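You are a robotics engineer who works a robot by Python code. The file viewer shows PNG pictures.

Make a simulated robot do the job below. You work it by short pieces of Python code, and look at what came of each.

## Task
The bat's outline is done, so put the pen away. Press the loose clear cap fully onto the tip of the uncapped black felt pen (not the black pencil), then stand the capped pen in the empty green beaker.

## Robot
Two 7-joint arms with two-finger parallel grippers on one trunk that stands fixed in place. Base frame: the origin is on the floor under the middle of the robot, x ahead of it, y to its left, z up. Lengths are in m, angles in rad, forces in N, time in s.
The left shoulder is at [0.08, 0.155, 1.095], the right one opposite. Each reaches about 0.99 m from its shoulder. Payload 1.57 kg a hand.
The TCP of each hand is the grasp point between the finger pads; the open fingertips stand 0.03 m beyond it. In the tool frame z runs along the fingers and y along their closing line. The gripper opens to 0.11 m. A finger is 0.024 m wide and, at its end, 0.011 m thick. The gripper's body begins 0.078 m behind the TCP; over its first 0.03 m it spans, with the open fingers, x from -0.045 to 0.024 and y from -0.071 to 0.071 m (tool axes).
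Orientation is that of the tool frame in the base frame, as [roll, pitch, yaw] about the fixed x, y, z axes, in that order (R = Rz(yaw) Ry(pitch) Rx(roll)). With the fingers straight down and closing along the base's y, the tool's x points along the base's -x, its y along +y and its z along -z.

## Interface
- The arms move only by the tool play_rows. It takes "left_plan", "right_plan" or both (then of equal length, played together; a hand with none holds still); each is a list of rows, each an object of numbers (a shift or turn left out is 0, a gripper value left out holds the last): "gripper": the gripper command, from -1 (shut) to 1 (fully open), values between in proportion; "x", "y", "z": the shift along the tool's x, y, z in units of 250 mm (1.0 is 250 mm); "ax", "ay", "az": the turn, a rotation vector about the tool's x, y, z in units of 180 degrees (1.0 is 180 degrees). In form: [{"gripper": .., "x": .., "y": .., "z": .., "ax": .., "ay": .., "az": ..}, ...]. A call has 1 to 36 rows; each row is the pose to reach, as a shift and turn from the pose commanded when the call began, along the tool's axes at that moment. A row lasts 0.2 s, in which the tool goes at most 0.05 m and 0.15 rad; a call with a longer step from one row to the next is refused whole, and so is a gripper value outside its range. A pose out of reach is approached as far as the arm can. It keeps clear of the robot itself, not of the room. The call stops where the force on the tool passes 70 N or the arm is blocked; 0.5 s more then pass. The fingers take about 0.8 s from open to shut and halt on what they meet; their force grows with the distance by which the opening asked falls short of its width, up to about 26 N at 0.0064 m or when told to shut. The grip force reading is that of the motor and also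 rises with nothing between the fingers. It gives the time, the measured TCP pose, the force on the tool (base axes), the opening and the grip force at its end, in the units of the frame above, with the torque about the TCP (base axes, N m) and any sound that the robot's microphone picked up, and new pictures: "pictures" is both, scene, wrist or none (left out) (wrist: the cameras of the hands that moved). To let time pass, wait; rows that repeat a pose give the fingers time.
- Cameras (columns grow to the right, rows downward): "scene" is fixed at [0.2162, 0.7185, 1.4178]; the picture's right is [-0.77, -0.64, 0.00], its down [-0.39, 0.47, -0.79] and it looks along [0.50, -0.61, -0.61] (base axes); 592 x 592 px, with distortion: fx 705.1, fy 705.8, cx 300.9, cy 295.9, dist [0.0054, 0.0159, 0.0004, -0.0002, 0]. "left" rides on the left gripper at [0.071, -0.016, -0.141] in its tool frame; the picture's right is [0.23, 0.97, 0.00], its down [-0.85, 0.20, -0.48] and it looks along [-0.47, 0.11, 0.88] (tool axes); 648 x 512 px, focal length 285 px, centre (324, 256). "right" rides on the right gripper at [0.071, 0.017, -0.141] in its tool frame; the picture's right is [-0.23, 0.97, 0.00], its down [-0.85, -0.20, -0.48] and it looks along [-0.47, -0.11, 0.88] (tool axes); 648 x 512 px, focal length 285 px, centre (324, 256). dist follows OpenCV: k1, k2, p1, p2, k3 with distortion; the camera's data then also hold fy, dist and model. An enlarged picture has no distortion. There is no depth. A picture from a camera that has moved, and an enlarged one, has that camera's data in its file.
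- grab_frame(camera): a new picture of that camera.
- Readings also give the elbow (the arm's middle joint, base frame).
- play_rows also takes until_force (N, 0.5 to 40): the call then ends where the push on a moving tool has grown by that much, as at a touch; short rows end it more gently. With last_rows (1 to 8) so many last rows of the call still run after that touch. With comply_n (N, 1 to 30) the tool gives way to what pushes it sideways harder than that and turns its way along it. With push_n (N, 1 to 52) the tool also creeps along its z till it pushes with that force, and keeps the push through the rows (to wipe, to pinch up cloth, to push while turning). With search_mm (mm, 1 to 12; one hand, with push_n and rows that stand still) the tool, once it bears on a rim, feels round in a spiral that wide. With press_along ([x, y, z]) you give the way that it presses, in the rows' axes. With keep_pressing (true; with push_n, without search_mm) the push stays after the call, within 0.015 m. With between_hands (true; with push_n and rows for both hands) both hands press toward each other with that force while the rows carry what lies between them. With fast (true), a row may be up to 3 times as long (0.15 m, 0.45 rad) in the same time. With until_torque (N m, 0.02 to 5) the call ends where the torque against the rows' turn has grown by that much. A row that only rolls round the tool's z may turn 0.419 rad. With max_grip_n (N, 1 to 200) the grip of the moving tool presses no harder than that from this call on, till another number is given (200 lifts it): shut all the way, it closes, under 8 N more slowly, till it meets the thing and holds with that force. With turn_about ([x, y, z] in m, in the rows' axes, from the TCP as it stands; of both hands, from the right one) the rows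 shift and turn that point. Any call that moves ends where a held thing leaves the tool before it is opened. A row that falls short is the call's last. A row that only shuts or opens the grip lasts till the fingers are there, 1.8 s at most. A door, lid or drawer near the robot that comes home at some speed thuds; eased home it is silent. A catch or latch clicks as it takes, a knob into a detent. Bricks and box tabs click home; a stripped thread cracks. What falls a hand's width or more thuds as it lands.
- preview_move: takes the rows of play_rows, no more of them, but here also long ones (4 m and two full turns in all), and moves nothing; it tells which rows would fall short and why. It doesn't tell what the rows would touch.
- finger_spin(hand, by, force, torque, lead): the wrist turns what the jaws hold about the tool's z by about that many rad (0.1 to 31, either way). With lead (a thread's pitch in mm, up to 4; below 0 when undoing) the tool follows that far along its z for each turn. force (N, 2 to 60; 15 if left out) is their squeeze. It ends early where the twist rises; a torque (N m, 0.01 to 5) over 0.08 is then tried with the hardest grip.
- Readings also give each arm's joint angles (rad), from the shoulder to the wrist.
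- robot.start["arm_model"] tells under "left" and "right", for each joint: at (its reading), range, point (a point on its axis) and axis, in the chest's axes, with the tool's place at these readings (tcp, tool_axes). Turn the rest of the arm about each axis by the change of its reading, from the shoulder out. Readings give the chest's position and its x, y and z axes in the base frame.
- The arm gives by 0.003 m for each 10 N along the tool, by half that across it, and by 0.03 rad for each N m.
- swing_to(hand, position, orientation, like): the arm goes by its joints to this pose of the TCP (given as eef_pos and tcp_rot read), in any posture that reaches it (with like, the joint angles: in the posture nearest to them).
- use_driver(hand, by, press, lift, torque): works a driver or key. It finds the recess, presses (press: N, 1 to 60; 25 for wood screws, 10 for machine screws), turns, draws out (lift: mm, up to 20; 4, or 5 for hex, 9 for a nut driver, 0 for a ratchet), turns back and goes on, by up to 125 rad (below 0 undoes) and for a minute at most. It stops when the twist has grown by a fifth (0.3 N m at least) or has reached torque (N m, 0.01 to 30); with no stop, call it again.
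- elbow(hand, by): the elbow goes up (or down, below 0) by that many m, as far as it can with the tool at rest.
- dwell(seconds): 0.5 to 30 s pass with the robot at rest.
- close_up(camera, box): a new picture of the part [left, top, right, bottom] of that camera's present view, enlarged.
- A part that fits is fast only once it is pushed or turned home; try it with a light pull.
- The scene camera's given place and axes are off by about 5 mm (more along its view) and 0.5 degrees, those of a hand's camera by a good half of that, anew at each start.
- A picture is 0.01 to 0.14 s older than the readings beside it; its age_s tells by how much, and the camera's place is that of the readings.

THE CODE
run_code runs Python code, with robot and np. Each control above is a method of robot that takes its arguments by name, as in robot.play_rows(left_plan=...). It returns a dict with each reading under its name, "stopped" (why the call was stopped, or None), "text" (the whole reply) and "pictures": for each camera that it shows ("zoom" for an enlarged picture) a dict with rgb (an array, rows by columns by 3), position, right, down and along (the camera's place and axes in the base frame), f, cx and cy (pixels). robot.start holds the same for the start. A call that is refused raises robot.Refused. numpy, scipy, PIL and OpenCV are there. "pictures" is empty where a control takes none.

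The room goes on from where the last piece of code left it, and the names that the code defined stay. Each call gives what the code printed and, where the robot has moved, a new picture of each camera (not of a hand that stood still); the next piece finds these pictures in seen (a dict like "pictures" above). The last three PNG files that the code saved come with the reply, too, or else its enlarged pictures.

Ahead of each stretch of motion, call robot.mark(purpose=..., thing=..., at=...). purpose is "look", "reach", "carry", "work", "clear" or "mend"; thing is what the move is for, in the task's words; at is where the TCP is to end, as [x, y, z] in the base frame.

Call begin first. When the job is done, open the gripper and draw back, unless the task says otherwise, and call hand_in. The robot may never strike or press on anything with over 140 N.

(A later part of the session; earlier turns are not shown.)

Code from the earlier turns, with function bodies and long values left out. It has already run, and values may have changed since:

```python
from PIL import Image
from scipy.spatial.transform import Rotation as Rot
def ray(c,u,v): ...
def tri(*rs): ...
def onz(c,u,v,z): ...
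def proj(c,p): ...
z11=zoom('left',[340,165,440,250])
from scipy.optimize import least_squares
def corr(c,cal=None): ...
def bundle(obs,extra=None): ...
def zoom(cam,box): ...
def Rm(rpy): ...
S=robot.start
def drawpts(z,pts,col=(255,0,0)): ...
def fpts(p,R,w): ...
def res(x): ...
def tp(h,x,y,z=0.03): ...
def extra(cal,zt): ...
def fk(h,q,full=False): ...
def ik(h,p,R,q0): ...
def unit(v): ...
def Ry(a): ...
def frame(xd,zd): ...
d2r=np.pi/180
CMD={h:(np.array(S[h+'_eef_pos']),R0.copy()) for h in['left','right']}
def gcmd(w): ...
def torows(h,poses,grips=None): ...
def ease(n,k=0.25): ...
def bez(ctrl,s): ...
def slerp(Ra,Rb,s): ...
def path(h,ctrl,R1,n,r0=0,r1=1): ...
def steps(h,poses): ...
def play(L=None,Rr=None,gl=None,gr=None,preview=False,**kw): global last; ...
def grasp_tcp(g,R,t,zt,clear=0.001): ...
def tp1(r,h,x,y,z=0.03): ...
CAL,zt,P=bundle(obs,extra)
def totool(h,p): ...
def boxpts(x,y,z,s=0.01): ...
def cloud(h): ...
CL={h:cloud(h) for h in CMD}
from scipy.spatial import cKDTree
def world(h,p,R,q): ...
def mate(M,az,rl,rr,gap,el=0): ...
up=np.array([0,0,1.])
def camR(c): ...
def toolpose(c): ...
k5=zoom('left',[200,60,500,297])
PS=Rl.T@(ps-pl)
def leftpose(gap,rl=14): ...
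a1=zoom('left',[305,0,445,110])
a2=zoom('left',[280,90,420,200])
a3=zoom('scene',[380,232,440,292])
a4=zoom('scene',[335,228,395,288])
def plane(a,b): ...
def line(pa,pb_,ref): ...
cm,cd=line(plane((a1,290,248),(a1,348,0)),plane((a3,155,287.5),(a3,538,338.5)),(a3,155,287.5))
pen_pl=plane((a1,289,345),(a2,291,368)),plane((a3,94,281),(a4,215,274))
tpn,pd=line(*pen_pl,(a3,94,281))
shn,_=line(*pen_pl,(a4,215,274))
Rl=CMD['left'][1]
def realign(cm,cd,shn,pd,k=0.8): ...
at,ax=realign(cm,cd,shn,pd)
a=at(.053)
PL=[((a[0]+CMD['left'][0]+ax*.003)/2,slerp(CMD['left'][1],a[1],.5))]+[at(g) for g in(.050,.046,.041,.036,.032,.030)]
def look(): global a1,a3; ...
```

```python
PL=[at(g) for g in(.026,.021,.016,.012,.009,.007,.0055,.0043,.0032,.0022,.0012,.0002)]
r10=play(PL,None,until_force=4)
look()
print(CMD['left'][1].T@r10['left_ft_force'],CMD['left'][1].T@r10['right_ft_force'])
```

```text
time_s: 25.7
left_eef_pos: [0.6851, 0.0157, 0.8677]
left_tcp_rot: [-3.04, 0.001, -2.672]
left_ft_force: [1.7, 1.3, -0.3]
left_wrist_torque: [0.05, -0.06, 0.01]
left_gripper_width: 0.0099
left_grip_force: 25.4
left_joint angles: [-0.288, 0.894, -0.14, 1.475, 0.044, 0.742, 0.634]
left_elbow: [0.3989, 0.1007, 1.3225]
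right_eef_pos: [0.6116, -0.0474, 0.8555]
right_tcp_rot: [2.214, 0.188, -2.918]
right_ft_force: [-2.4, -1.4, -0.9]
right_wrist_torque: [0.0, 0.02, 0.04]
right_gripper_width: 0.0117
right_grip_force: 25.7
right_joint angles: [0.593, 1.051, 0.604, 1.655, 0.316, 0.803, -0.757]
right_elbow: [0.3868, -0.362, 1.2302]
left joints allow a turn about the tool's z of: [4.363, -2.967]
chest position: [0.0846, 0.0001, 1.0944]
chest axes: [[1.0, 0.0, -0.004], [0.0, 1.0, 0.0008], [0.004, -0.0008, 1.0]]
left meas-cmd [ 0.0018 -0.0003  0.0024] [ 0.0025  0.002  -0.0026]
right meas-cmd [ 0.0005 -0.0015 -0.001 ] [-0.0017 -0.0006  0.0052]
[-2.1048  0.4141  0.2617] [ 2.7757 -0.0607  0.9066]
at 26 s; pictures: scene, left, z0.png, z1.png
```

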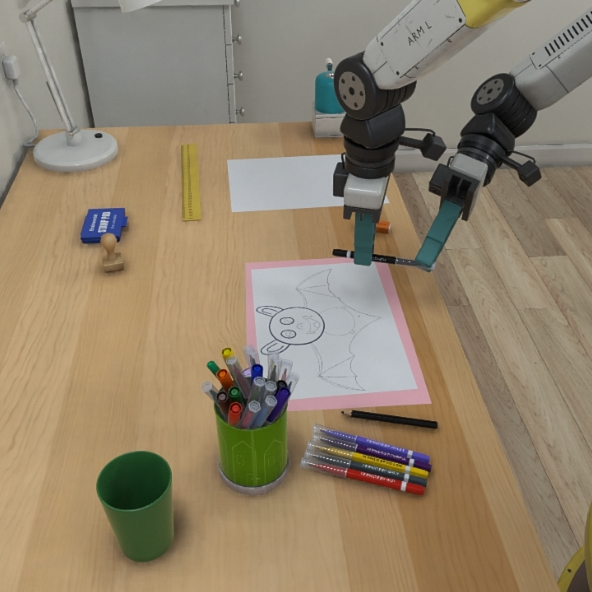

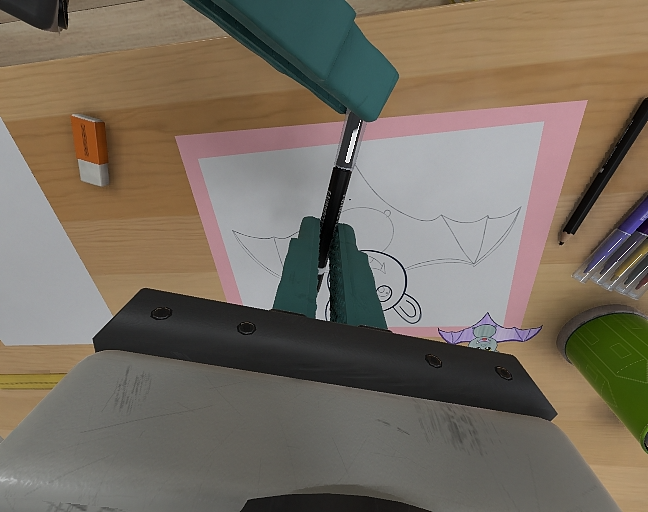

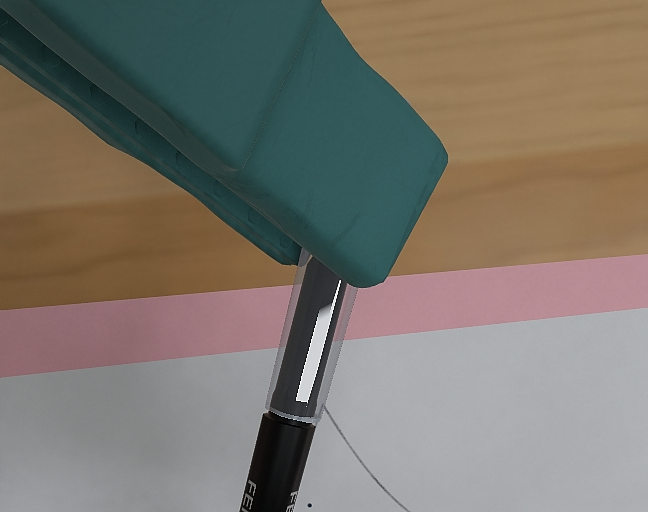

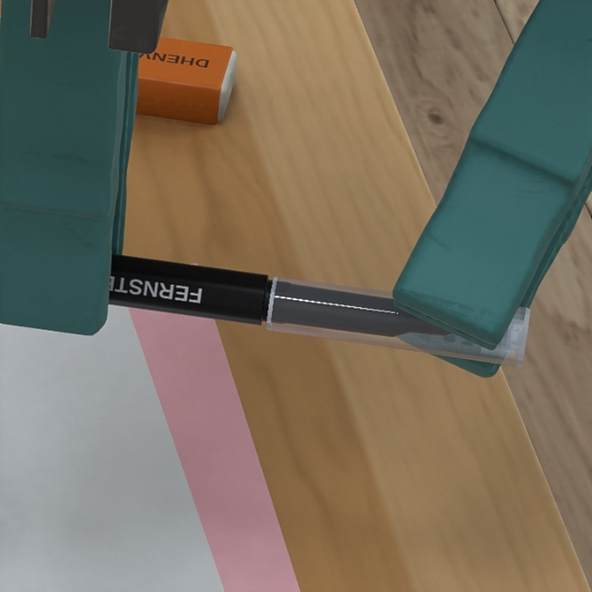

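```python
PL=[at(-g) for g in np.arange(1,10)*.0007]
r11=play(PL,None,until_force=14)
look()
print(CMD['left'][1].T@r11['left_ft_force'],CMD['left'][1].T@r11['right_ft_force'])
```

```text
time_s: 28.0
left_eef_pos: [0.6803, 0.014, 0.8673]
left_tcp_rot: [-3.041, 0.012, -2.667]
left_ft_force: [7.7, 5.0, -2.2]
left_wrist_torque: [0.13, -0.14, -0.02]
left_gripper_width: 0.0099
left_grip_force: 26.1
left_joint angles: [-0.295, 0.883, -0.145, 1.497, 0.044, 0.723, 0.642]
left_elbow: [0.3976, 0.0997, 1.3281]
right_eef_pos: [0.6088, -0.0474, 0.8556]
right_tcp_rot: [2.213, 0.186, -2.914]
right_ft_force: [-6.6, -4.2, 0.8]
right_wrist_torque: [0.02, -0.06, 0.13]
right_gripper_width: 0.0117
right_grip_force: 25.9
right_joint angles: [0.595, 1.051, 0.604, 1.656, 0.314, 0.808, -0.761]
right_elbow: [0.3874, -0.3604, 1.2305]
left joints allow a turn about the tool's z of: [4.363, -2.967]
chest position: [0.0845, 0.0001, 1.0944]
chest axes: [[1.0, 0.0, -0.004], [0.0, 1.0, 0.0008], [0.004, -0.0008, 1.0]]
heard: snap
left meas-cmd [0.0028 0.001  0.002 ] [ 0.0084 -0.0073  0.0024]
right meas-cmd [-0.0023 -0.0015 -0.0009] [-0.0012  0.0016  0.0094]
[-9.1279  1.1767  2.1041] [ 7.7868 -0.8192 -0.7316]
at 28 s; pictures: scene, left, z0.png, z1.png
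```

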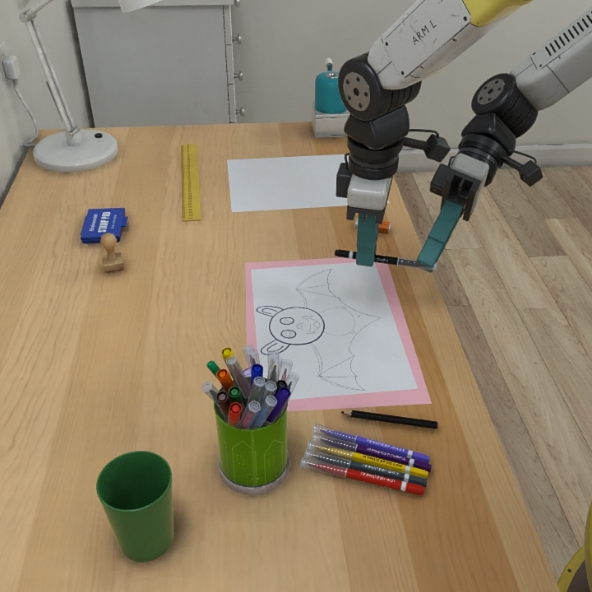

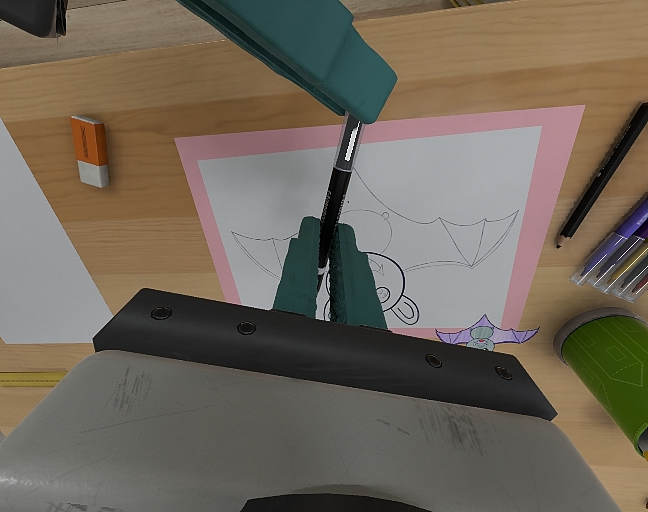

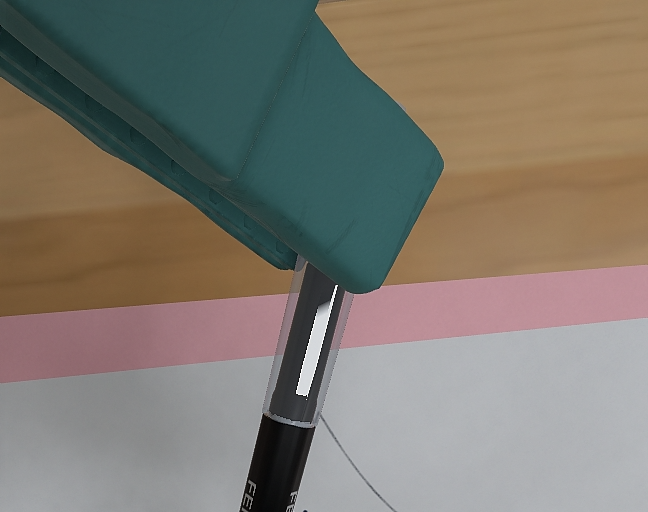

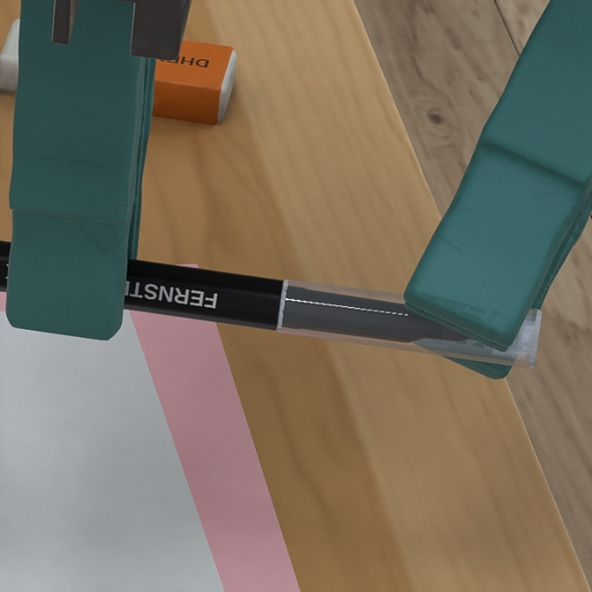

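```python
PL=[at(g) for g in(-.0045,-.0025,-.001,0,0,0)]
r12=play(PL,None)
look()
print(CMD['left'][1].T@r12['left_ft_force'],CMD['left'][1].T@r12['right_ft_force'],CMD['left'][1].T@r12['left_mean force'],CMD['left'][1].T@r12['right_mean force'])
```

```text
time_s: 29.4
left_eef_pos: [0.6832, 0.0145, 0.8657]
left_tcp_rot: [-3.04, 0.003, -2.671]
left_ft_force: [1.9, 1.0, -0.5]
left_mean force: [1.8, 1.23, -1.12]
left_wrist_torque: [0.07, -0.07, 0.0]
left_gripper_width: 0.0099
left_grip_force: 26.0
left_joint angles: [-0.288, 0.89, -0.14, 1.482, 0.045, 0.738, 0.635]
left_elbow: [0.396, 0.102, 1.3228]
right_eef_pos: [0.6118, -0.0474, 0.856]
right_tcp_rot: [2.215, 0.188, -2.922]
right_ft_force: [-1.4, -1.3, 0.8]
right_mean force: [-1.54, -1.33, 0.9]
right_wrist_torque: [-0.03, 0.0, 0.04]
right_gripper_width: 0.0117
right_grip_force: 26.4
right_joint angles: [0.593, 1.051, 0.606, 1.655, 0.316, 0.803, -0.759]
right_elbow: [0.3866, -0.359, 1.2288]
left joints allow a turn about the tool's z of: [4.363, -2.967]
chest position: [0.0846, 0.0001, 1.0944]
chest axes: [[1.0, 0.0, -0.004], [0.0, 1.0, 0.0008], [0.004, -0.0008, 1.0]]
left meas-cmd [ 0.0001 -0.0014  0.0004] [ 0.0034  0.0003 -0.0016]
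right meas-cmd [ 0.0007 -0.0015 -0.0005] [-0.0027 -0.0008  0.001 ]
[-2.1461  0.0788  0.4981] [ 1.8367 -0.602  -0.7443] [-2.1606  0.3926  1.0886] [ 1.9749 -0.5757 -0.8478]
at 29 s; pictures: scene, z0.png, z1.png
```

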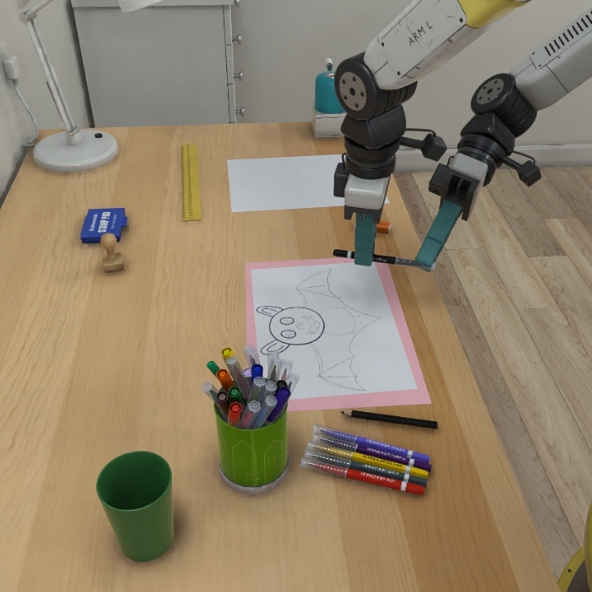

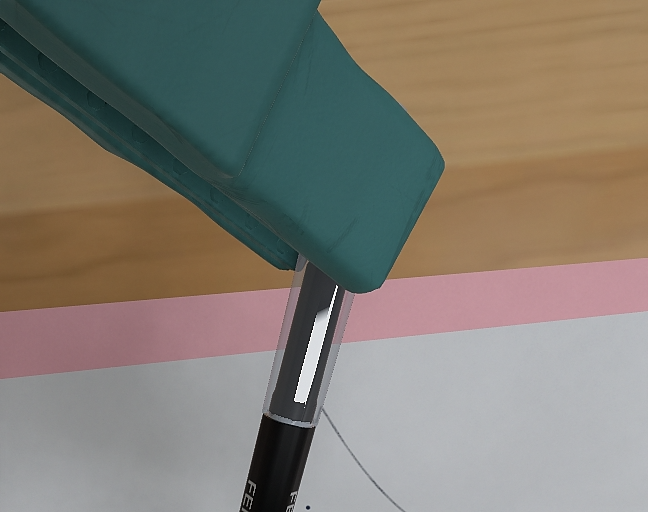

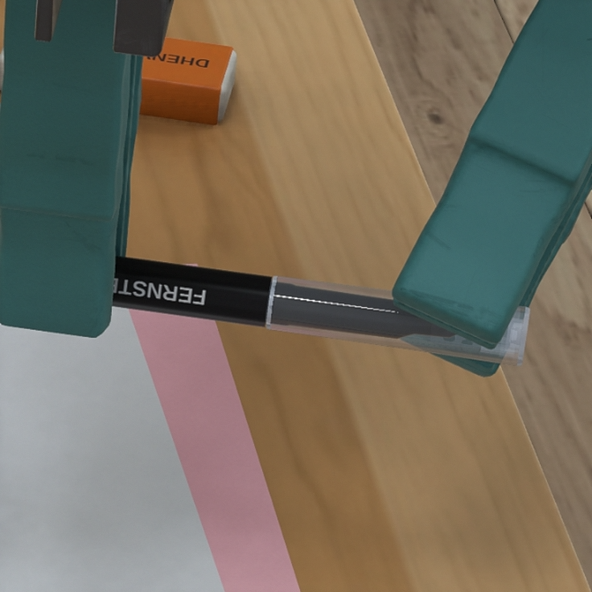

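```python
PL=[at(g) for g in(.0015,.003,.004,.004,.004)]
r12=play(PL,None)
look()
print(CMD['left'][1].T@r12['left_ft_force'],CMD['left'][1].T@r12['right_ft_force'],CMD['left'][1].T@r12['left_mean force'],CMD['left'][1].T@r12['right_mean force'])
```

```text
time_s: 30.5
left_eef_pos: [0.6868, 0.0164, 0.8656]
left_tcp_rot: [-3.042, -0.004, -2.671]
left_ft_force: [-4.6, -0.5, -0.8]
left_mean force: [-4.38, -1.32, 0.21]
left_wrist_torque: [-0.01, 0.06, -0.07]
left_gripper_width: 0.0099
left_grip_force: 25.8
left_joint angles: [-0.279, 0.897, -0.136, 1.464, 0.047, 0.752, 0.628]
left_elbow: [0.3975, 0.1036, 1.3181]
right_eef_pos: [0.6138, -0.047, 0.8556]
right_tcp_rot: [2.212, 0.188, -2.926]
right_ft_force: [4.6, 2.2, -0.5]
right_mean force: [4.38, 1.13, -0.49]
right_wrist_torque: [0.0, 0.0, -0.09]
right_gripper_width: 0.0117
right_grip_force: 26.0
right_joint angles: [0.592, 1.052, 0.606, 1.653, 0.319, 0.798, -0.756]
right_elbow: [0.3866, -0.359, 1.2288]
left joints allow a turn about the tool's z of: [4.363, -2.967]
chest position: [0.0846, 0.0001, 1.0943]
chest axes: [[1.0, 0.0, -0.004], [0.0, 1.0, 0.0008], [0.004, -0.0008, 1.0]]
left meas-cmd [ 0.0001 -0.0013  0.0003] [ 0.002   0.0074 -0.0016]
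right meas-cmd [ 0.0027 -0.0011 -0.0009] [ 0.0002 -0.0001 -0.0025]
[4.3254 1.7209 0.6161] [-5.0964 -0.0792  0.5198] [ 4.5007  0.7895 -0.3018] [-4.4138 -0.9286  0.5978]
at 31 s; pictures: scene, z0.png, z1.png
```

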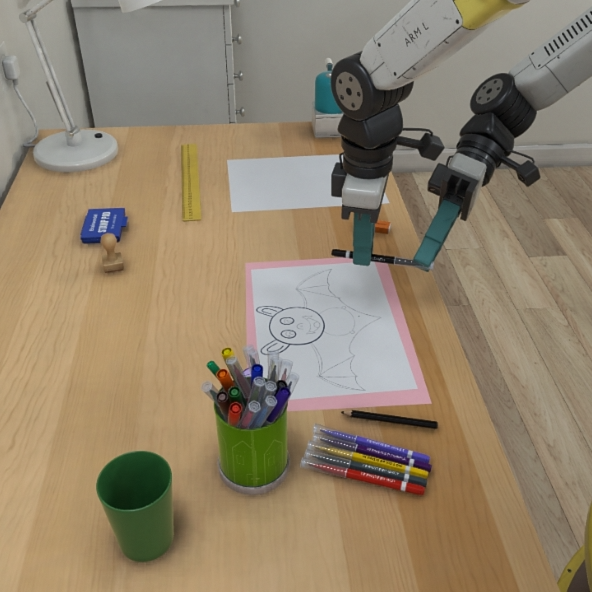

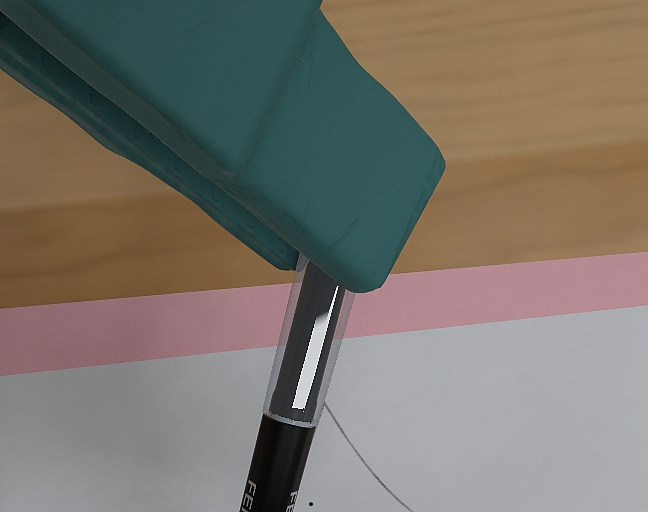

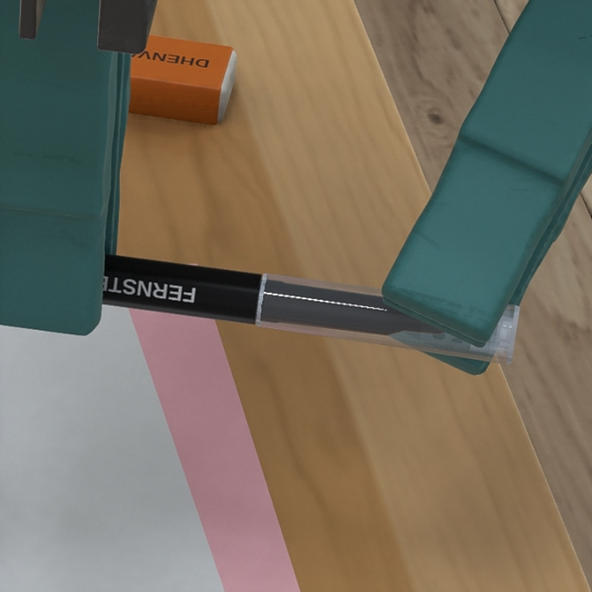

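```python
s=least_squares(res,[.63,.47,.83,.037]);RIM=s.x;print('rim',RIM,np.std(s.fun))
fl=[(226,271),(250,282),(275,285),(305,278),(335,259),(355,230),(362,200)]
s=least_squares(lambda x:[np.linalg.norm(onz(corr(z11),u,v,x[0])[:2]-RIM[:2])-x[1] for u,v in fl],[.743,.026]);print('floor z,r',s.x,np.std(s.fun))
print('inner r',[np.linalg.norm(onz(corr(z11),u,v,RIM[2])[:2]-RIM[:2]) for u,v in[(214,320),(468,290),(355,189),(330,426)]])
lc=corr(S['pictures']['left'])
tops=np.array([onz(lc,u,v,zt+.145) for u,v in [(343,186),(332,214),(311,225),(296,221),(277,176),(325,163),(289,160),(276,205)]]);print(tops)
CUPC=np.array([.615,.333])
cup=np.array([[CUPC[0]+r*np.cos(a),CUPC[1]+r*np.sin(a),z] for r in(0,.02,.04,.06) for a in np.linspace(0,6.28,40) for z in np.arange(.74,.891,.01)])
beak=np.array([[RIM[0]+r*np.cos(a),RIM[1]+r*np.sin(a),z] for z in np.linspace(zt,RIM[2],60) for r in[np.interp(z,[zt,RIM[2]],[.026,RIM[3]-.002]),np.interp(z,[zt,RIM[2]],[.028,RIM[3]])] for a in np.linspace(0,6.283,150)])
Tc,Tb=cKDTree(cup),cKDTree(beak)
PE=PS+[.055,0,0];penpts=np.array([PE-[d,0,0] for d in np.linspace(0,.145,60)])
def place(psi,phi,back,zend):
    f=np.array([np.cos(psi*d2r),np.sin(psi*d2r),0]);z=f*np.cos(phi*d2r)-up*np.sin(phi*d2r);x=-f*np.sin(phi*d2r)-up*np.cos(phi*d2r)
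    R=frame(x,z);return np.r_[RIM[:2],zend]-f*back-R@PE,R,f
pF,RF,fw=place(-8,22,.016,.747)
def fing(w): return np.vstack([boxpts((-.012,.012),(-w/2-.011,w/2+.011),(0,.03),.002),boxpts((-.013,.013),(-w/2-.017,w/2+.017),(-.06,0.003),.002)])
print('final: fingers-beaker',[Tb.query(pF+fing(w)@RF.T)[0].min() for w in(.01,.02)],'pen axis-beaker',Tb.query(pF+penpts@RF.T)[0].min())
pH=pF+up*.11+fw*.012
n=20
p0=CMD['left'][0]
PLc=path('left',[p0+[.03,.03,.14],np.array([.68,.30,1.13]),pH+[0.0,0.01,.13],pH],RF,n,0.03,.85)
q1=np.array(r12['left_joint angles'])
for a in PLc+[(pF,RF)]:
    q1,e=ik('left',*a,q1);W=world('left',*a,q1);pp=a[0]+penpts@a[1].T
    print(a[0],'cup',round(Tc.query(W)[0].min(),3),round(Tc.query(pp)[0].min(),3),'beaker',round(Tb.query(W)[0].min(),3),round(Tb.query(pp)[0].min(),3),'minz',round(W[:,2].min(),3),np.round(q1,2))
play(PLc,None,preview=True)
```

```text
rim [0.6309 0.4786 0.8388 0.0369] 0.00039719942048960374
floor z,r [0.7425 0.027 ] 5.861542452088655e-05
inner r [np.float64(0.03485265098681247), np.float64(0.03518029582428923), np.float64(0.03454507317643773), np.float64(0.03509515336179393)]
[[0.5892 0.3791 0.884 ]
 [0.6337 0.3739 0.884 ]
 [0.6582 0.3468 0.884 ]
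 [0.657  0.3232 0.884 ]
 [0.5965 0.2849 0.884 ]
 [0.564  0.3468 0.884 ]
 [0.5713 0.2978 0.884 ]
 [0.6389 0.2898 0.884 ]]
final: fingers-beaker [np.float64(0.005020900781360802), np.float64(0.0022648052071685934)] pen axis-beaker 0.01067118206476323
[0.6875 0.0186 0.8692] cup 0.192 0.258 beaker 0.361 0.416 minz 0.837 [-0.28  0.91 -0.14  1.44  0.05  0.76  0.63]
[0.6897 0.022  0.8807] cup 0.193 0.255 beaker 0.361 0.413 minz 0.849 [-0.27  0.89 -0.14  1.43  0.05  0.79  0.62]
[0.6926 0.0298 0.8992] cup 0.195 0.25 beaker 0.362 0.409 minz 0.867 [-0.28  0.85 -0.15  1.46  0.03  0.76  0.61]
[0.6953 0.0444 0.9234] cup 0.195 0.24 beaker 0.36 0.4 minz 0.89 [-0.28  0.78 -0.16  1.52 -0.    0.71  0.58]
[0.6967 0.0676 0.9515] cup 0.192 0.224 beaker 0.355 0.387 minz 0.917 [-0.27  0.7  -0.17  1.6  -0.04  0.64  0.54]
[0.6963 0.0976 0.9788] cup 0.182 0.202 beaker 0.345 0.37 minz 0.944 [-0.25  0.61 -0.19  1.68 -0.07  0.55  0.48]
[0.6944 0.1305 1.0024] cup 0.163 0.177 beaker 0.328 0.349 minz 0.967 [-0.21  0.52 -0.18  1.76 -0.1   0.45  0.41]
[0.6913 0.1656 1.0225] cup 0.147 0.148 beaker 0.306 0.322 minz 0.988 [-0.13  0.45 -0.16  1.84 -0.12  0.35  0.31]
[0.6872 0.2024 1.0392] cup 0.139 0.118 beaker 0.284 0.289 minz 1.005 [ 0.    0.38 -0.08  1.9  -0.12  0.24  0.19]
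[0.6823 0.2404 1.0525] cup 0.138 0.094 beaker 0.264 0.255 minz 1.019 [ 0.24  0.34  0.1   1.96 -0.1   0.14  0.03]
[0.6766 0.2795 1.062 ] cup 0.142 0.083 beaker 0.246 0.221 minz 1.03 [ 0.61  0.33  0.42  2.   -0.14  0.05 -0.1 ]
[0.6704 0.3192 1.0672] cup 0.148 0.084 beaker 0.23 0.189 minz 1.029 [ 0.98  0.38  0.74  2.03 -0.26 -0.03 -0.16]
[0.6636 0.3592 1.0674] cup 0.151 0.08 beaker 0.215 0.158 minz 1.027 [ 1.26  0.49  0.97  2.03 -0.39 -0.09 -0.23]
[0.6565 0.3985 1.0609] cup 0.148 0.071 beaker 0.201 0.13 minz 1.021 [ 1.44  0.64  1.11  2.02 -0.54 -0.12 -0.3 ]
[0.6494 0.4351 1.0452] cup 0.133 0.07 beaker 0.18 0.104 minz 0.992 [ 1.56  0.83  1.2   1.99 -0.69 -0.12 -0.39]
[0.6438 0.4616 1.0209] cup 0.122 0.077 beaker 0.16 0.082 minz 0.964 [ 1.61  0.96  1.23  1.95 -0.77 -0.08 -0.44]
[0.6409 0.474  0.9957] cup 0.107 0.083 beaker 0.134 0.062 minz 0.939 [ 1.62  1.03  1.22  1.92 -0.81 -0.07 -0.48]
[0.6398 0.4776 0.9758] cup 0.094 0.087 beaker 0.115 0.046 minz 0.919 [ 1.61  1.07  1.2   1.91 -0.84 -0.08 -0.49]
[0.6396 0.4778 0.9636] cup 0.087 0.087 beaker 0.102 0.038 minz 0.907 [ 1.61  1.09  1.18  1.91 -0.84 -0.1  -0.51]
[0.6396 0.4776 0.9596] cup 0.084 0.086 beaker 0.098 0.036 minz 0.903 [ 1.61  1.09  1.17  1.91 -0.85 -0.1  -0.51]
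[0.6277 0.4792 0.8496] cup 0.046 0.086 beaker 0.003 0.011 minz 0.793 [ 1.59  1.31  1.06  1.86 -0.97 -0.17 -0.6 ]
L steps (np.float64(0.040576895930425114), 0.10497537797428512)
every row is in reach
at 31 s; pictures: scene
```

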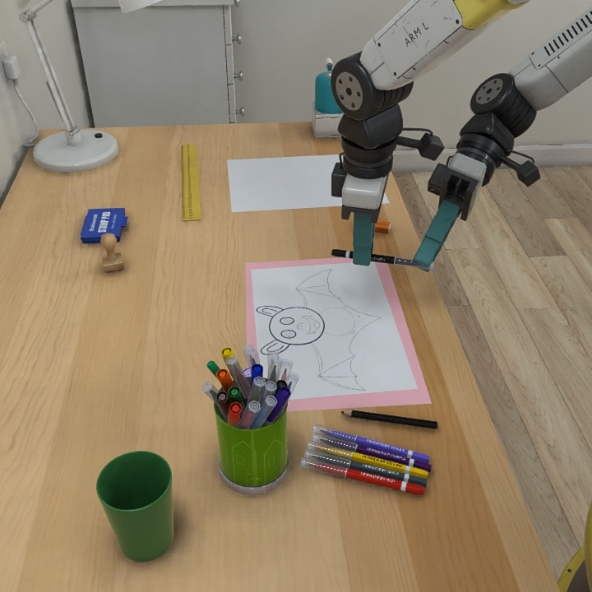

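```python
def fing(w): return np.vstack([boxpts((-.012,.012),(-w/2-.011,w/2+.011),(0,.03),.002),boxpts((-.0125,.0125),(-w/2-.015,w/2+.015),(-.06,0.003),.002)])
for phi in(10,14,18,20,22,24):
  for back in(.015,.018):
    p,R,f=place(-5,phi,back,.7425+.0065*np.sin(phi*d2r))
    print(phi,back,np.round([Tb.query(p+fing(w)@R.T)[0].min() for w in(.01,.018)],4),round(Tb.query(p+penpts[20:]@R.T)[0].min(),4),round((p+CL['left']@R.T)[:,2].min(),3))
pr,Rr_=CMD['right']
retR=pr+np.array([-.06,-.11,.10])
PRr=path('right',[pr-Rr_[:,2]*.05,retR],Rr_,7)
play(None,PRr,preview=True)
```

```text
10 0.015 [0.0001 0.0001] 0.0241 0.759
10 0.018 [0.0001 0.0001] 0.0212 0.759
14 0.015 [0.0002 0.0003] 0.0255 0.77
14 0.018 [0.0001 0.0001] 0.0245 0.77
18 0.015 [0.0019 0.001 ] 0.0183 0.78
18 0.018 [0.001  0.0004] 0.0211 0.78
20 0.015 [0.0035 0.0023] 0.0147 0.785
20 0.018 [0.0025 0.0015] 0.0175 0.785
22 0.015 [0.0036 0.0015] 0.0111 0.79
22 0.018 [0.0042 0.0029] 0.0139 0.79
24 0.015 [0.0008 0.0004] 0.0074 0.796
24 0.018 [0.003  0.0008] 0.0102 0.796
R steps (np.float64(0.030965801684422836), 0.0)
every row is in reach
at 31 s; pictures: scene
```

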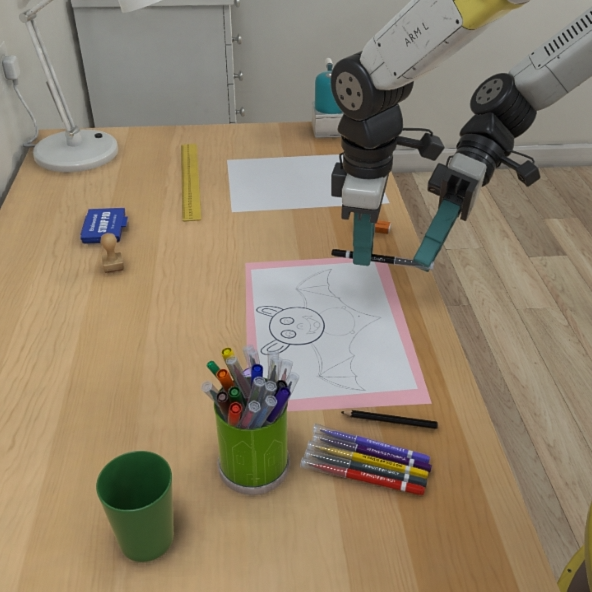

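```python
robot.mark(purpose="clear",thing="clear cap, now on the pen",at=list(map(float,retR)))
r13=play([at(.0025),at(.0015),at(.0015),at(.0015)],[CMD['right']]*4,None,[None,.03,.04,.04])
if r13['right_gripper_width']>.025 and r13['left_gripper_width']>.008:
    r13=play(None,PRr,None,list(np.linspace(.05,.11,7)))
k7=zoom('left',[200,60,500,297]);k8=zoom('scene',[325,205,445,325])
Image.fromarray(np.hstack([k5['rgb'],k7['rgb']])).save('z0.png');Image.fromarray(k8['rgb']).save('z1.png')
```

```text
time_s: 31.8
left_eef_pos: [0.6865, 0.0162, 0.8658]
left_tcp_rot: [-3.039, -0.001, -2.669]
left_ft_force: [-0.2, -0.8, -1.3]
left_mean force: [0.03, -0.21, -0.23]
left_wrist_torque: [0.02, 0.02, 0.02]
left_gripper_width: 0.0099
left_grip_force: 25.3
left_joint angles: [-0.284, 0.895, -0.14, 1.47, 0.047, 0.745, 0.634]
left_elbow: [0.3985, 0.1036, 1.3222]
right_eef_pos: [0.6123, -0.0465, 0.8554]
right_tcp_rot: [2.211, 0.187, -2.923]
right_ft_force: [-0.7, 0.7, -0.3]
right_mean force: [-0.14, 0.17, -0.02]
right_wrist_torque: [-0.01, -0.03, 0.04]
right_gripper_width: 0.0396
right_grip_force: 0.1
right_joint angles: [0.593, 1.052, 0.606, 1.655, 0.318, 0.801, -0.757]
right_elbow: [0.3866, -0.359, 1.2288]
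left joints allow a turn about the tool's z of: [4.363, -2.967]
right joints allow a turn about the tool's z of: [4.363, -3.316]
chest position: [0.0846, 0.0001, 1.0944]
chest axes: [[1.0, 0.0, -0.004], [0.0, 1.0, 0.0008], [0.004, -0.0008, 1.0]]
left meas-cmd [ 0.002  -0.0004  0.0005] [0.0007 0.0034 0.0004]
right meas-cmd [ 0.0012 -0.0006 -0.0011] [0.0009 0.0011 0.0007]
time_s: 33.8
left_eef_pos: [0.6865, 0.0159, 0.8657]
left_tcp_rot: [-3.041, 0.001, -2.67]
left_ft_force: [0.9, -0.8, -0.1]
left_wrist_torque: [-0.02, -0.02, 0.0]
left_gripper_width: 0.0099
left_grip_force: 25.6
left_joint angles: [-0.284, 0.897, -0.14, 1.468, 0.047, 0.745, 0.634]
left_elbow: [0.3968, 0.1026, 1.3197]
right_eef_pos: [0.552, -0.156, 0.9562]
right_tcp_rot: [2.213, 0.188, -2.918]
right_ft_force: [-0.6, -0.4, 0.0]
right_wrist_torque: [-0.02, -0.01, 0.03]
right_gripper_width: 0.1096
right_grip_force: 0.0
right_joint angles: [0.84, 0.771, 0.648, 1.796, 0.333, 1.026, -0.808]
right_elbow: [0.2946, -0.397, 1.3212]
right joints allow a turn about the tool's z of: [4.363, -3.491]
chest position: [0.0843, -0.0002, 1.0944]
chest axes: [[1.0, 0.0, -0.0038], [0.0001, 1.0, 0.001], [0.0038, -0.001, 1.0]]
left meas-cmd [ 0.002  -0.0007  0.0004] [ 0.0034  0.0025 -0.0006]
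right meas-cmd [ 0.0009 -0.0001 -0.0003] [-0.0008 -0.0003  0.0054]
at 34 s; pictures: scene, right, z0.png, z1.png
```

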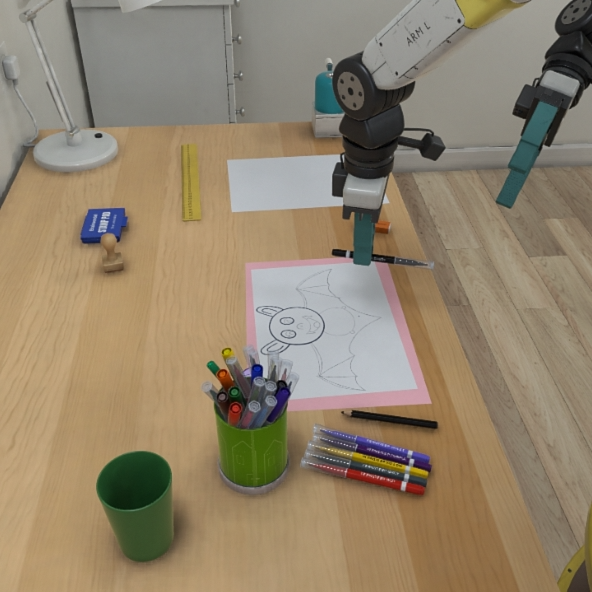

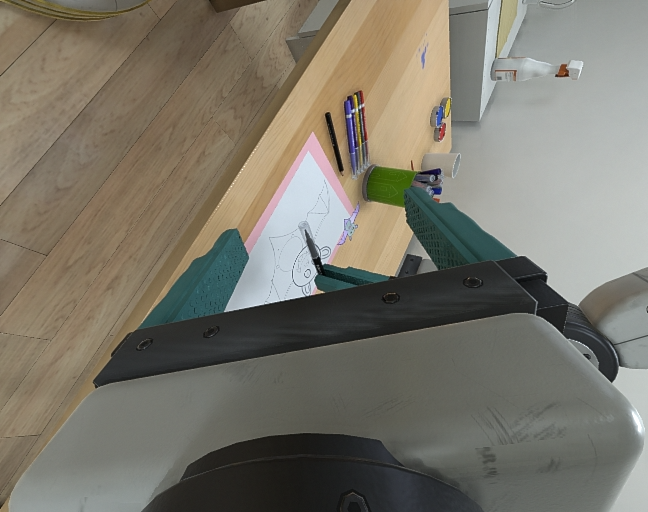

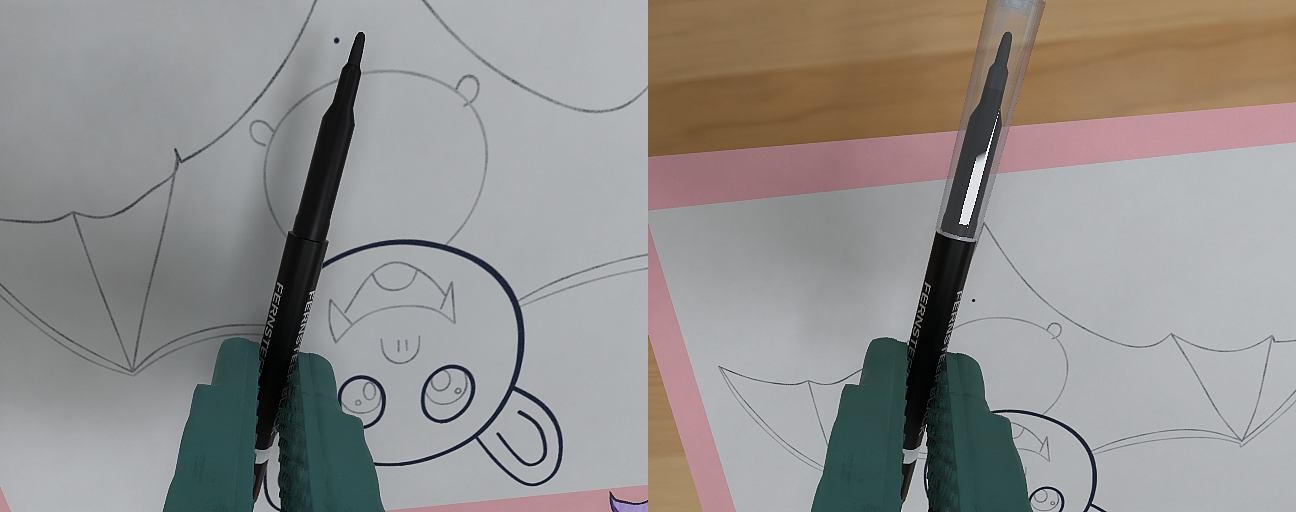

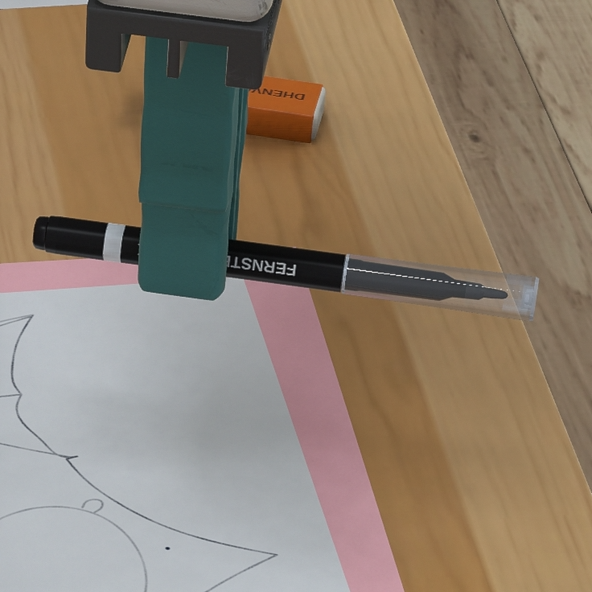

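```python
pF,RF,fw=place(-5,22,.0175,.745)
pH=pF+up*.11+fw*.010
n=20
p0=CMD['left'][0]
PLc=path('left',[p0+[.03,.03,.14],np.array([.68,.30,1.11]),pH+[0.0,0.01,.12],pH],RF,n,0.03,.88)
play(PLc,None,preview=True)
robot.mark(purpose="carry",thing="capped black felt pen into the empty green beaker",at=list(map(float,pF)))
r14=play(PLc,None)
b1=zoom('left',[200,0,520,253]);b2=zoom('scene',[30,320,280,570])
Image.fromarray(b1['rgb']).save('z0.png');Image.fromarray(b2['rgb']).save('z1.png')
```

```text
L steps (np.float64(0.0398557279230145), 0.09982088055654896)
every row is in reach
time_s: 38.9
left_eef_pos: [0.638, 0.4779, 0.9591]
left_tcp_rot: [-3.137, 1.187, 3.057]
left_ft_force: [0.5, -0.5, -1.9]
left_wrist_torque: [0.01, -0.03, 0.0]
left_gripper_width: 0.0099
left_grip_force: 26.0
left_joint angles: [1.534, 0.946, 1.009, 1.96, -0.941, -0.284, -0.279]
left_elbow: [0.1224, 0.5128, 1.2515]
right_eef_pos: [0.552, -0.1565, 0.9563]
right_tcp_rot: [2.213, 0.188, -2.918]
right_ft_force: [0.8, -1.3, -0.1]
right_wrist_torque: [0.01, 0.02, 0.01]
right_gripper_width: 0.1096
right_grip_force: 0.0
right_joint angles: [0.84, 0.773, 0.646, 1.792, 0.332, 1.028, -0.808]
right_elbow: [0.2981, -0.3982, 1.3191]
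left joints allow a turn about the tool's z of: [3.316, -6.109]
chest position: [0.0826, 0.0012, 1.0948]
chest axes: [[1.0, 0.0, -0.0029], [0.0, 1.0, -0.0005], [0.0029, 0.0005, 1.0]]
left meas-cmd [ 0.0019 -0.0004  0.0015] [-0.0017 -0.     -0.0016]
right meas-cmd [ 0.0009 -0.0006 -0.0002] [-0.0008 -0.0003  0.0054]
at 39 s; pictures: scene, left, z0.png, z1.png
```

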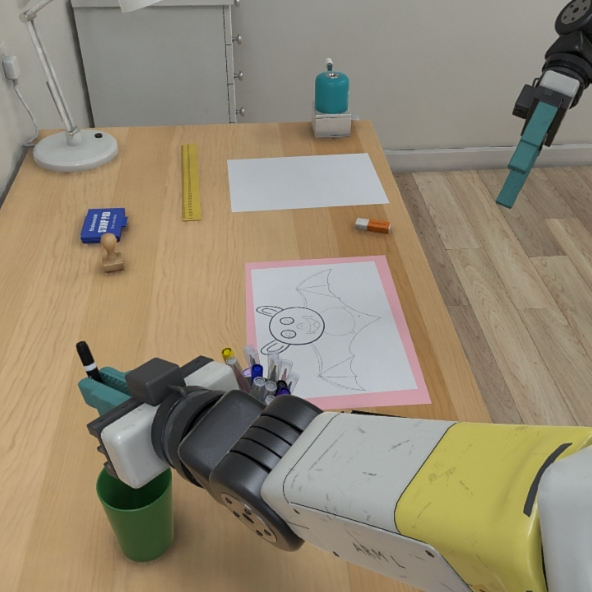

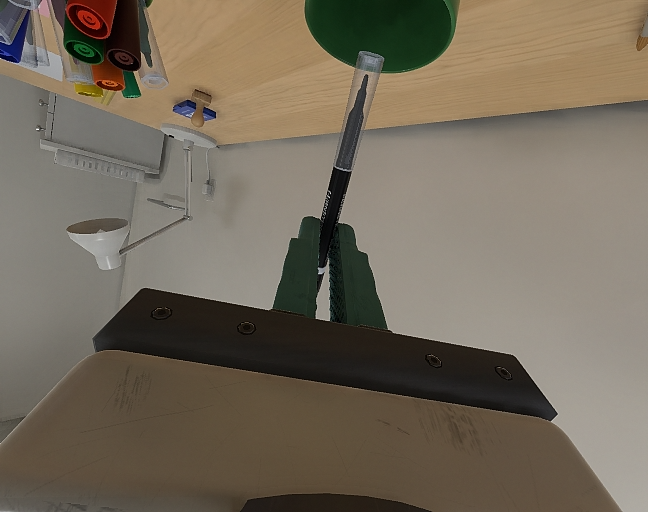

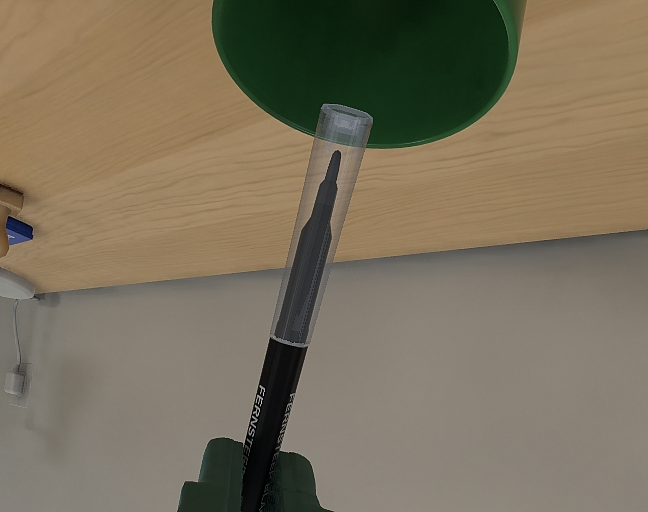

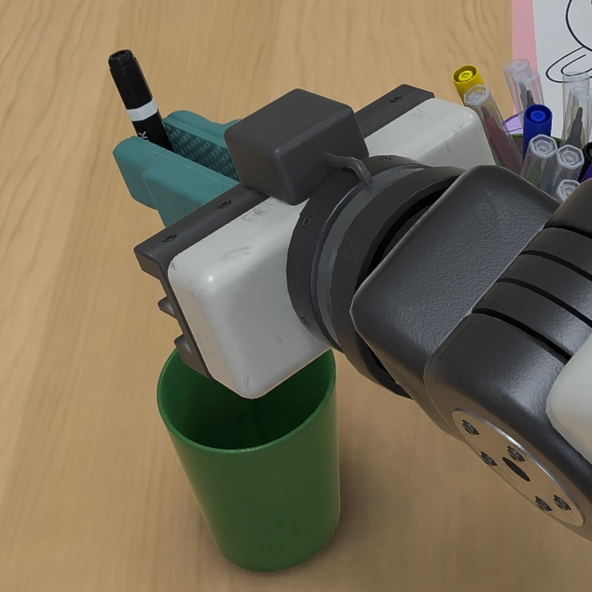

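```python
rp=[(212,20),(219,60),(245,97),(280,122),(385,149),(430,143),(480,119),(511,80),(519,45)]
s=least_squares(lambda x:[np.linalg.norm(onz(corr(b1),u,v,x[2])[:2]-x[:2])-RIM[3] for u,v in rp],RIM[:3]);print(s.x,s.x-RIM[:3],np.std(s.fun))
pc,Rc=toolpose(b1);print(pc-CMD['left'][0],Rot.from_matrix(Rc@RF.T).as_rotvec())
im=b1['rgb'].copy()
ring=[[RIM[0]+RIM[3]*np.cos(a),RIM[1]+RIM[3]*np.sin(a),RIM[2]] for a in np.linspace(0,6.28,50)]
pm=np.array(r14['left_eef_pos'])
Image.fromarray(drawpts(b1,ring+[pc+Rc@PE,pc+Rc@PS])).save('z0.png')
Image.fromarray(drawpts(b2,ring+[pm+RF@(PS-[.0905,0,0])]+fpts(pm,RF,.0099))).save('z1.png')
```

```text
[0.6303 0.4782 0.8403] [-0.0005 -0.0004  0.0015] 0.00028129902834711317
[ 0.0016 -0.0002  0.0008] [-0.0023 -0.0011 -0.0036]
at 39 s; pictures: z0.png, z1.png
```

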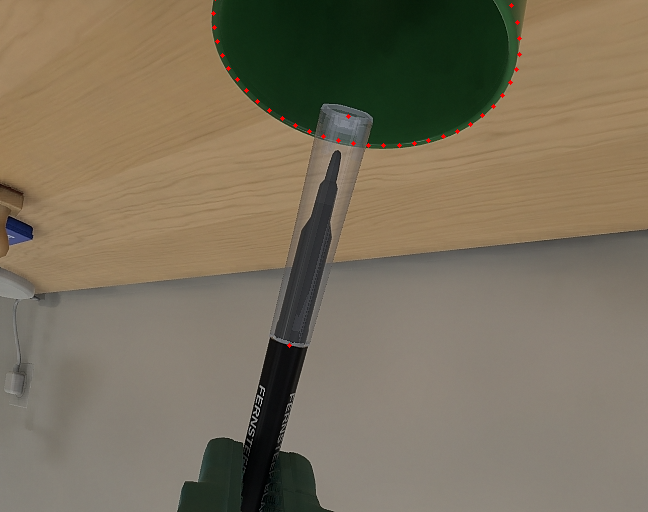

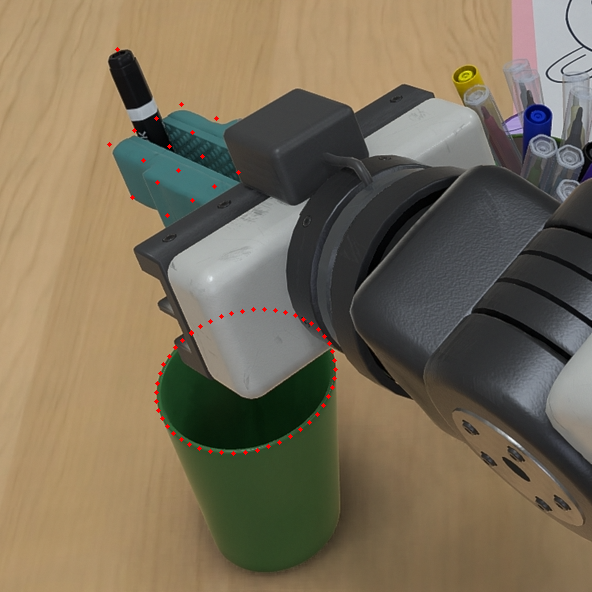

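```python
pFc=pF+np.array([-.0016,0,0])
PL=path('left',[pFc+up*.04,pFc+up*.007],RF,7)
r15=play(PL,None)
if r15['stopped'] is None:
    r15=play([(pFc+up*d,RF) for d in(.005,.0036,.0026,.0019,.0013,.0007,.0001,-.0005)],None,until_force=1.5)
b1=zoom('left',[200,100,480,321]);b2=zoom('scene',[60,400,240,580])
Image.fromarray(b1['rgb']).save('z0.png');Image.fromarray(drawpts(b2,ring)).save('z1.png')
```

```text
time_s: 40.8
left_eef_pos: [0.625, 0.48, 0.856]
left_tcp_rot: [-3.137, 1.187, 3.057]
left_ft_force: [0.6, 0.4, 0.7]
left_wrist_torque: [0.02, 0.01, -0.01]
left_gripper_width: 0.0099
left_grip_force: 26.4
left_joint angles: [1.484, 1.127, 0.853, 1.911, -1.002, -0.401, -0.382]
left_elbow: [0.1389, 0.5353, 1.1811]
right_eef_pos: [0.5519, -0.1564, 0.9564]
right_tcp_rot: [2.213, 0.188, -2.918]
right_ft_force: [0.6, -0.2, 0.3]
right_wrist_torque: [0.0, 0.0, 0.03]
right_gripper_width: 0.1096
right_grip_force: 0.2
right_joint angles: [0.84, 0.773, 0.646, 1.792, 0.332, 1.028, -0.808]
right_elbow: [0.2981, -0.3982, 1.3191]
left joints allow a turn about the tool's z of: [3.142, -6.109]
chest position: [0.0826, 0.0012, 1.0948]
chest axes: [[1.0, 0.0, -0.0029], [0.0, 1.0, -0.0006], [0.0029, 0.0006, 1.0]]
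left meas-cmd [0.0004 0.0008 0.0014] [-0.0017 -0.     -0.0016]
right meas-cmd [ 0.0008 -0.0005 -0.0001] [-0.0008 -0.0003  0.0054]
time_s: 43.0
left_eef_pos: [0.6254, 0.4786, 0.8485]
left_tcp_rot: [-3.139, 1.187, 3.057]
left_ft_force: [-0.6, 0.2, 1.2]
left_wrist_torque: [0.04, 0.04, -0.02]
left_gripper_width: 0.0099
left_grip_force: 25.3
left_joint angles: [1.478, 1.136, 0.846, 1.906, -1.004, -0.407, -0.387]
left_elbow: [0.1407, 0.5356, 1.1788]
right_eef_pos: [0.5519, -0.1564, 0.9563]
right_tcp_rot: [2.213, 0.188, -2.918]
right_ft_force: [0.1, -0.2, -0.3]
right_wrist_torque: [0.0, 0.0, 0.01]
right_gripper_width: 0.1096
right_grip_force: 0.0
right_joint angles: [0.84, 0.773, 0.646, 1.792, 0.332, 1.028, -0.808]
right_elbow: [0.2981, -0.3982, 1.3191]
left joints allow a turn about the tool's z of: [3.142, -6.283]
chest position: [0.0825, 0.0012, 1.0949]
chest axes: [[1.0, 0.0, -0.0028], [0.0, 1.0, -0.0005], [0.0028, 0.0005, 1.0]]
stopped in row 8 (left hand): the force on the tool changed by as much as was asked; the commanded pose now lies on the row's line, as far along as the tool got
left meas-cmd [ 0.0008 -0.0006  0.0014] [-0.001  -0.0001  0.0003]
right meas-cmd [ 0.0008 -0.0005 -0.0002] [-0.0008 -0.0003  0.0054]
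at 43 s; pictures: scene, left, z0.png, z1.png
```

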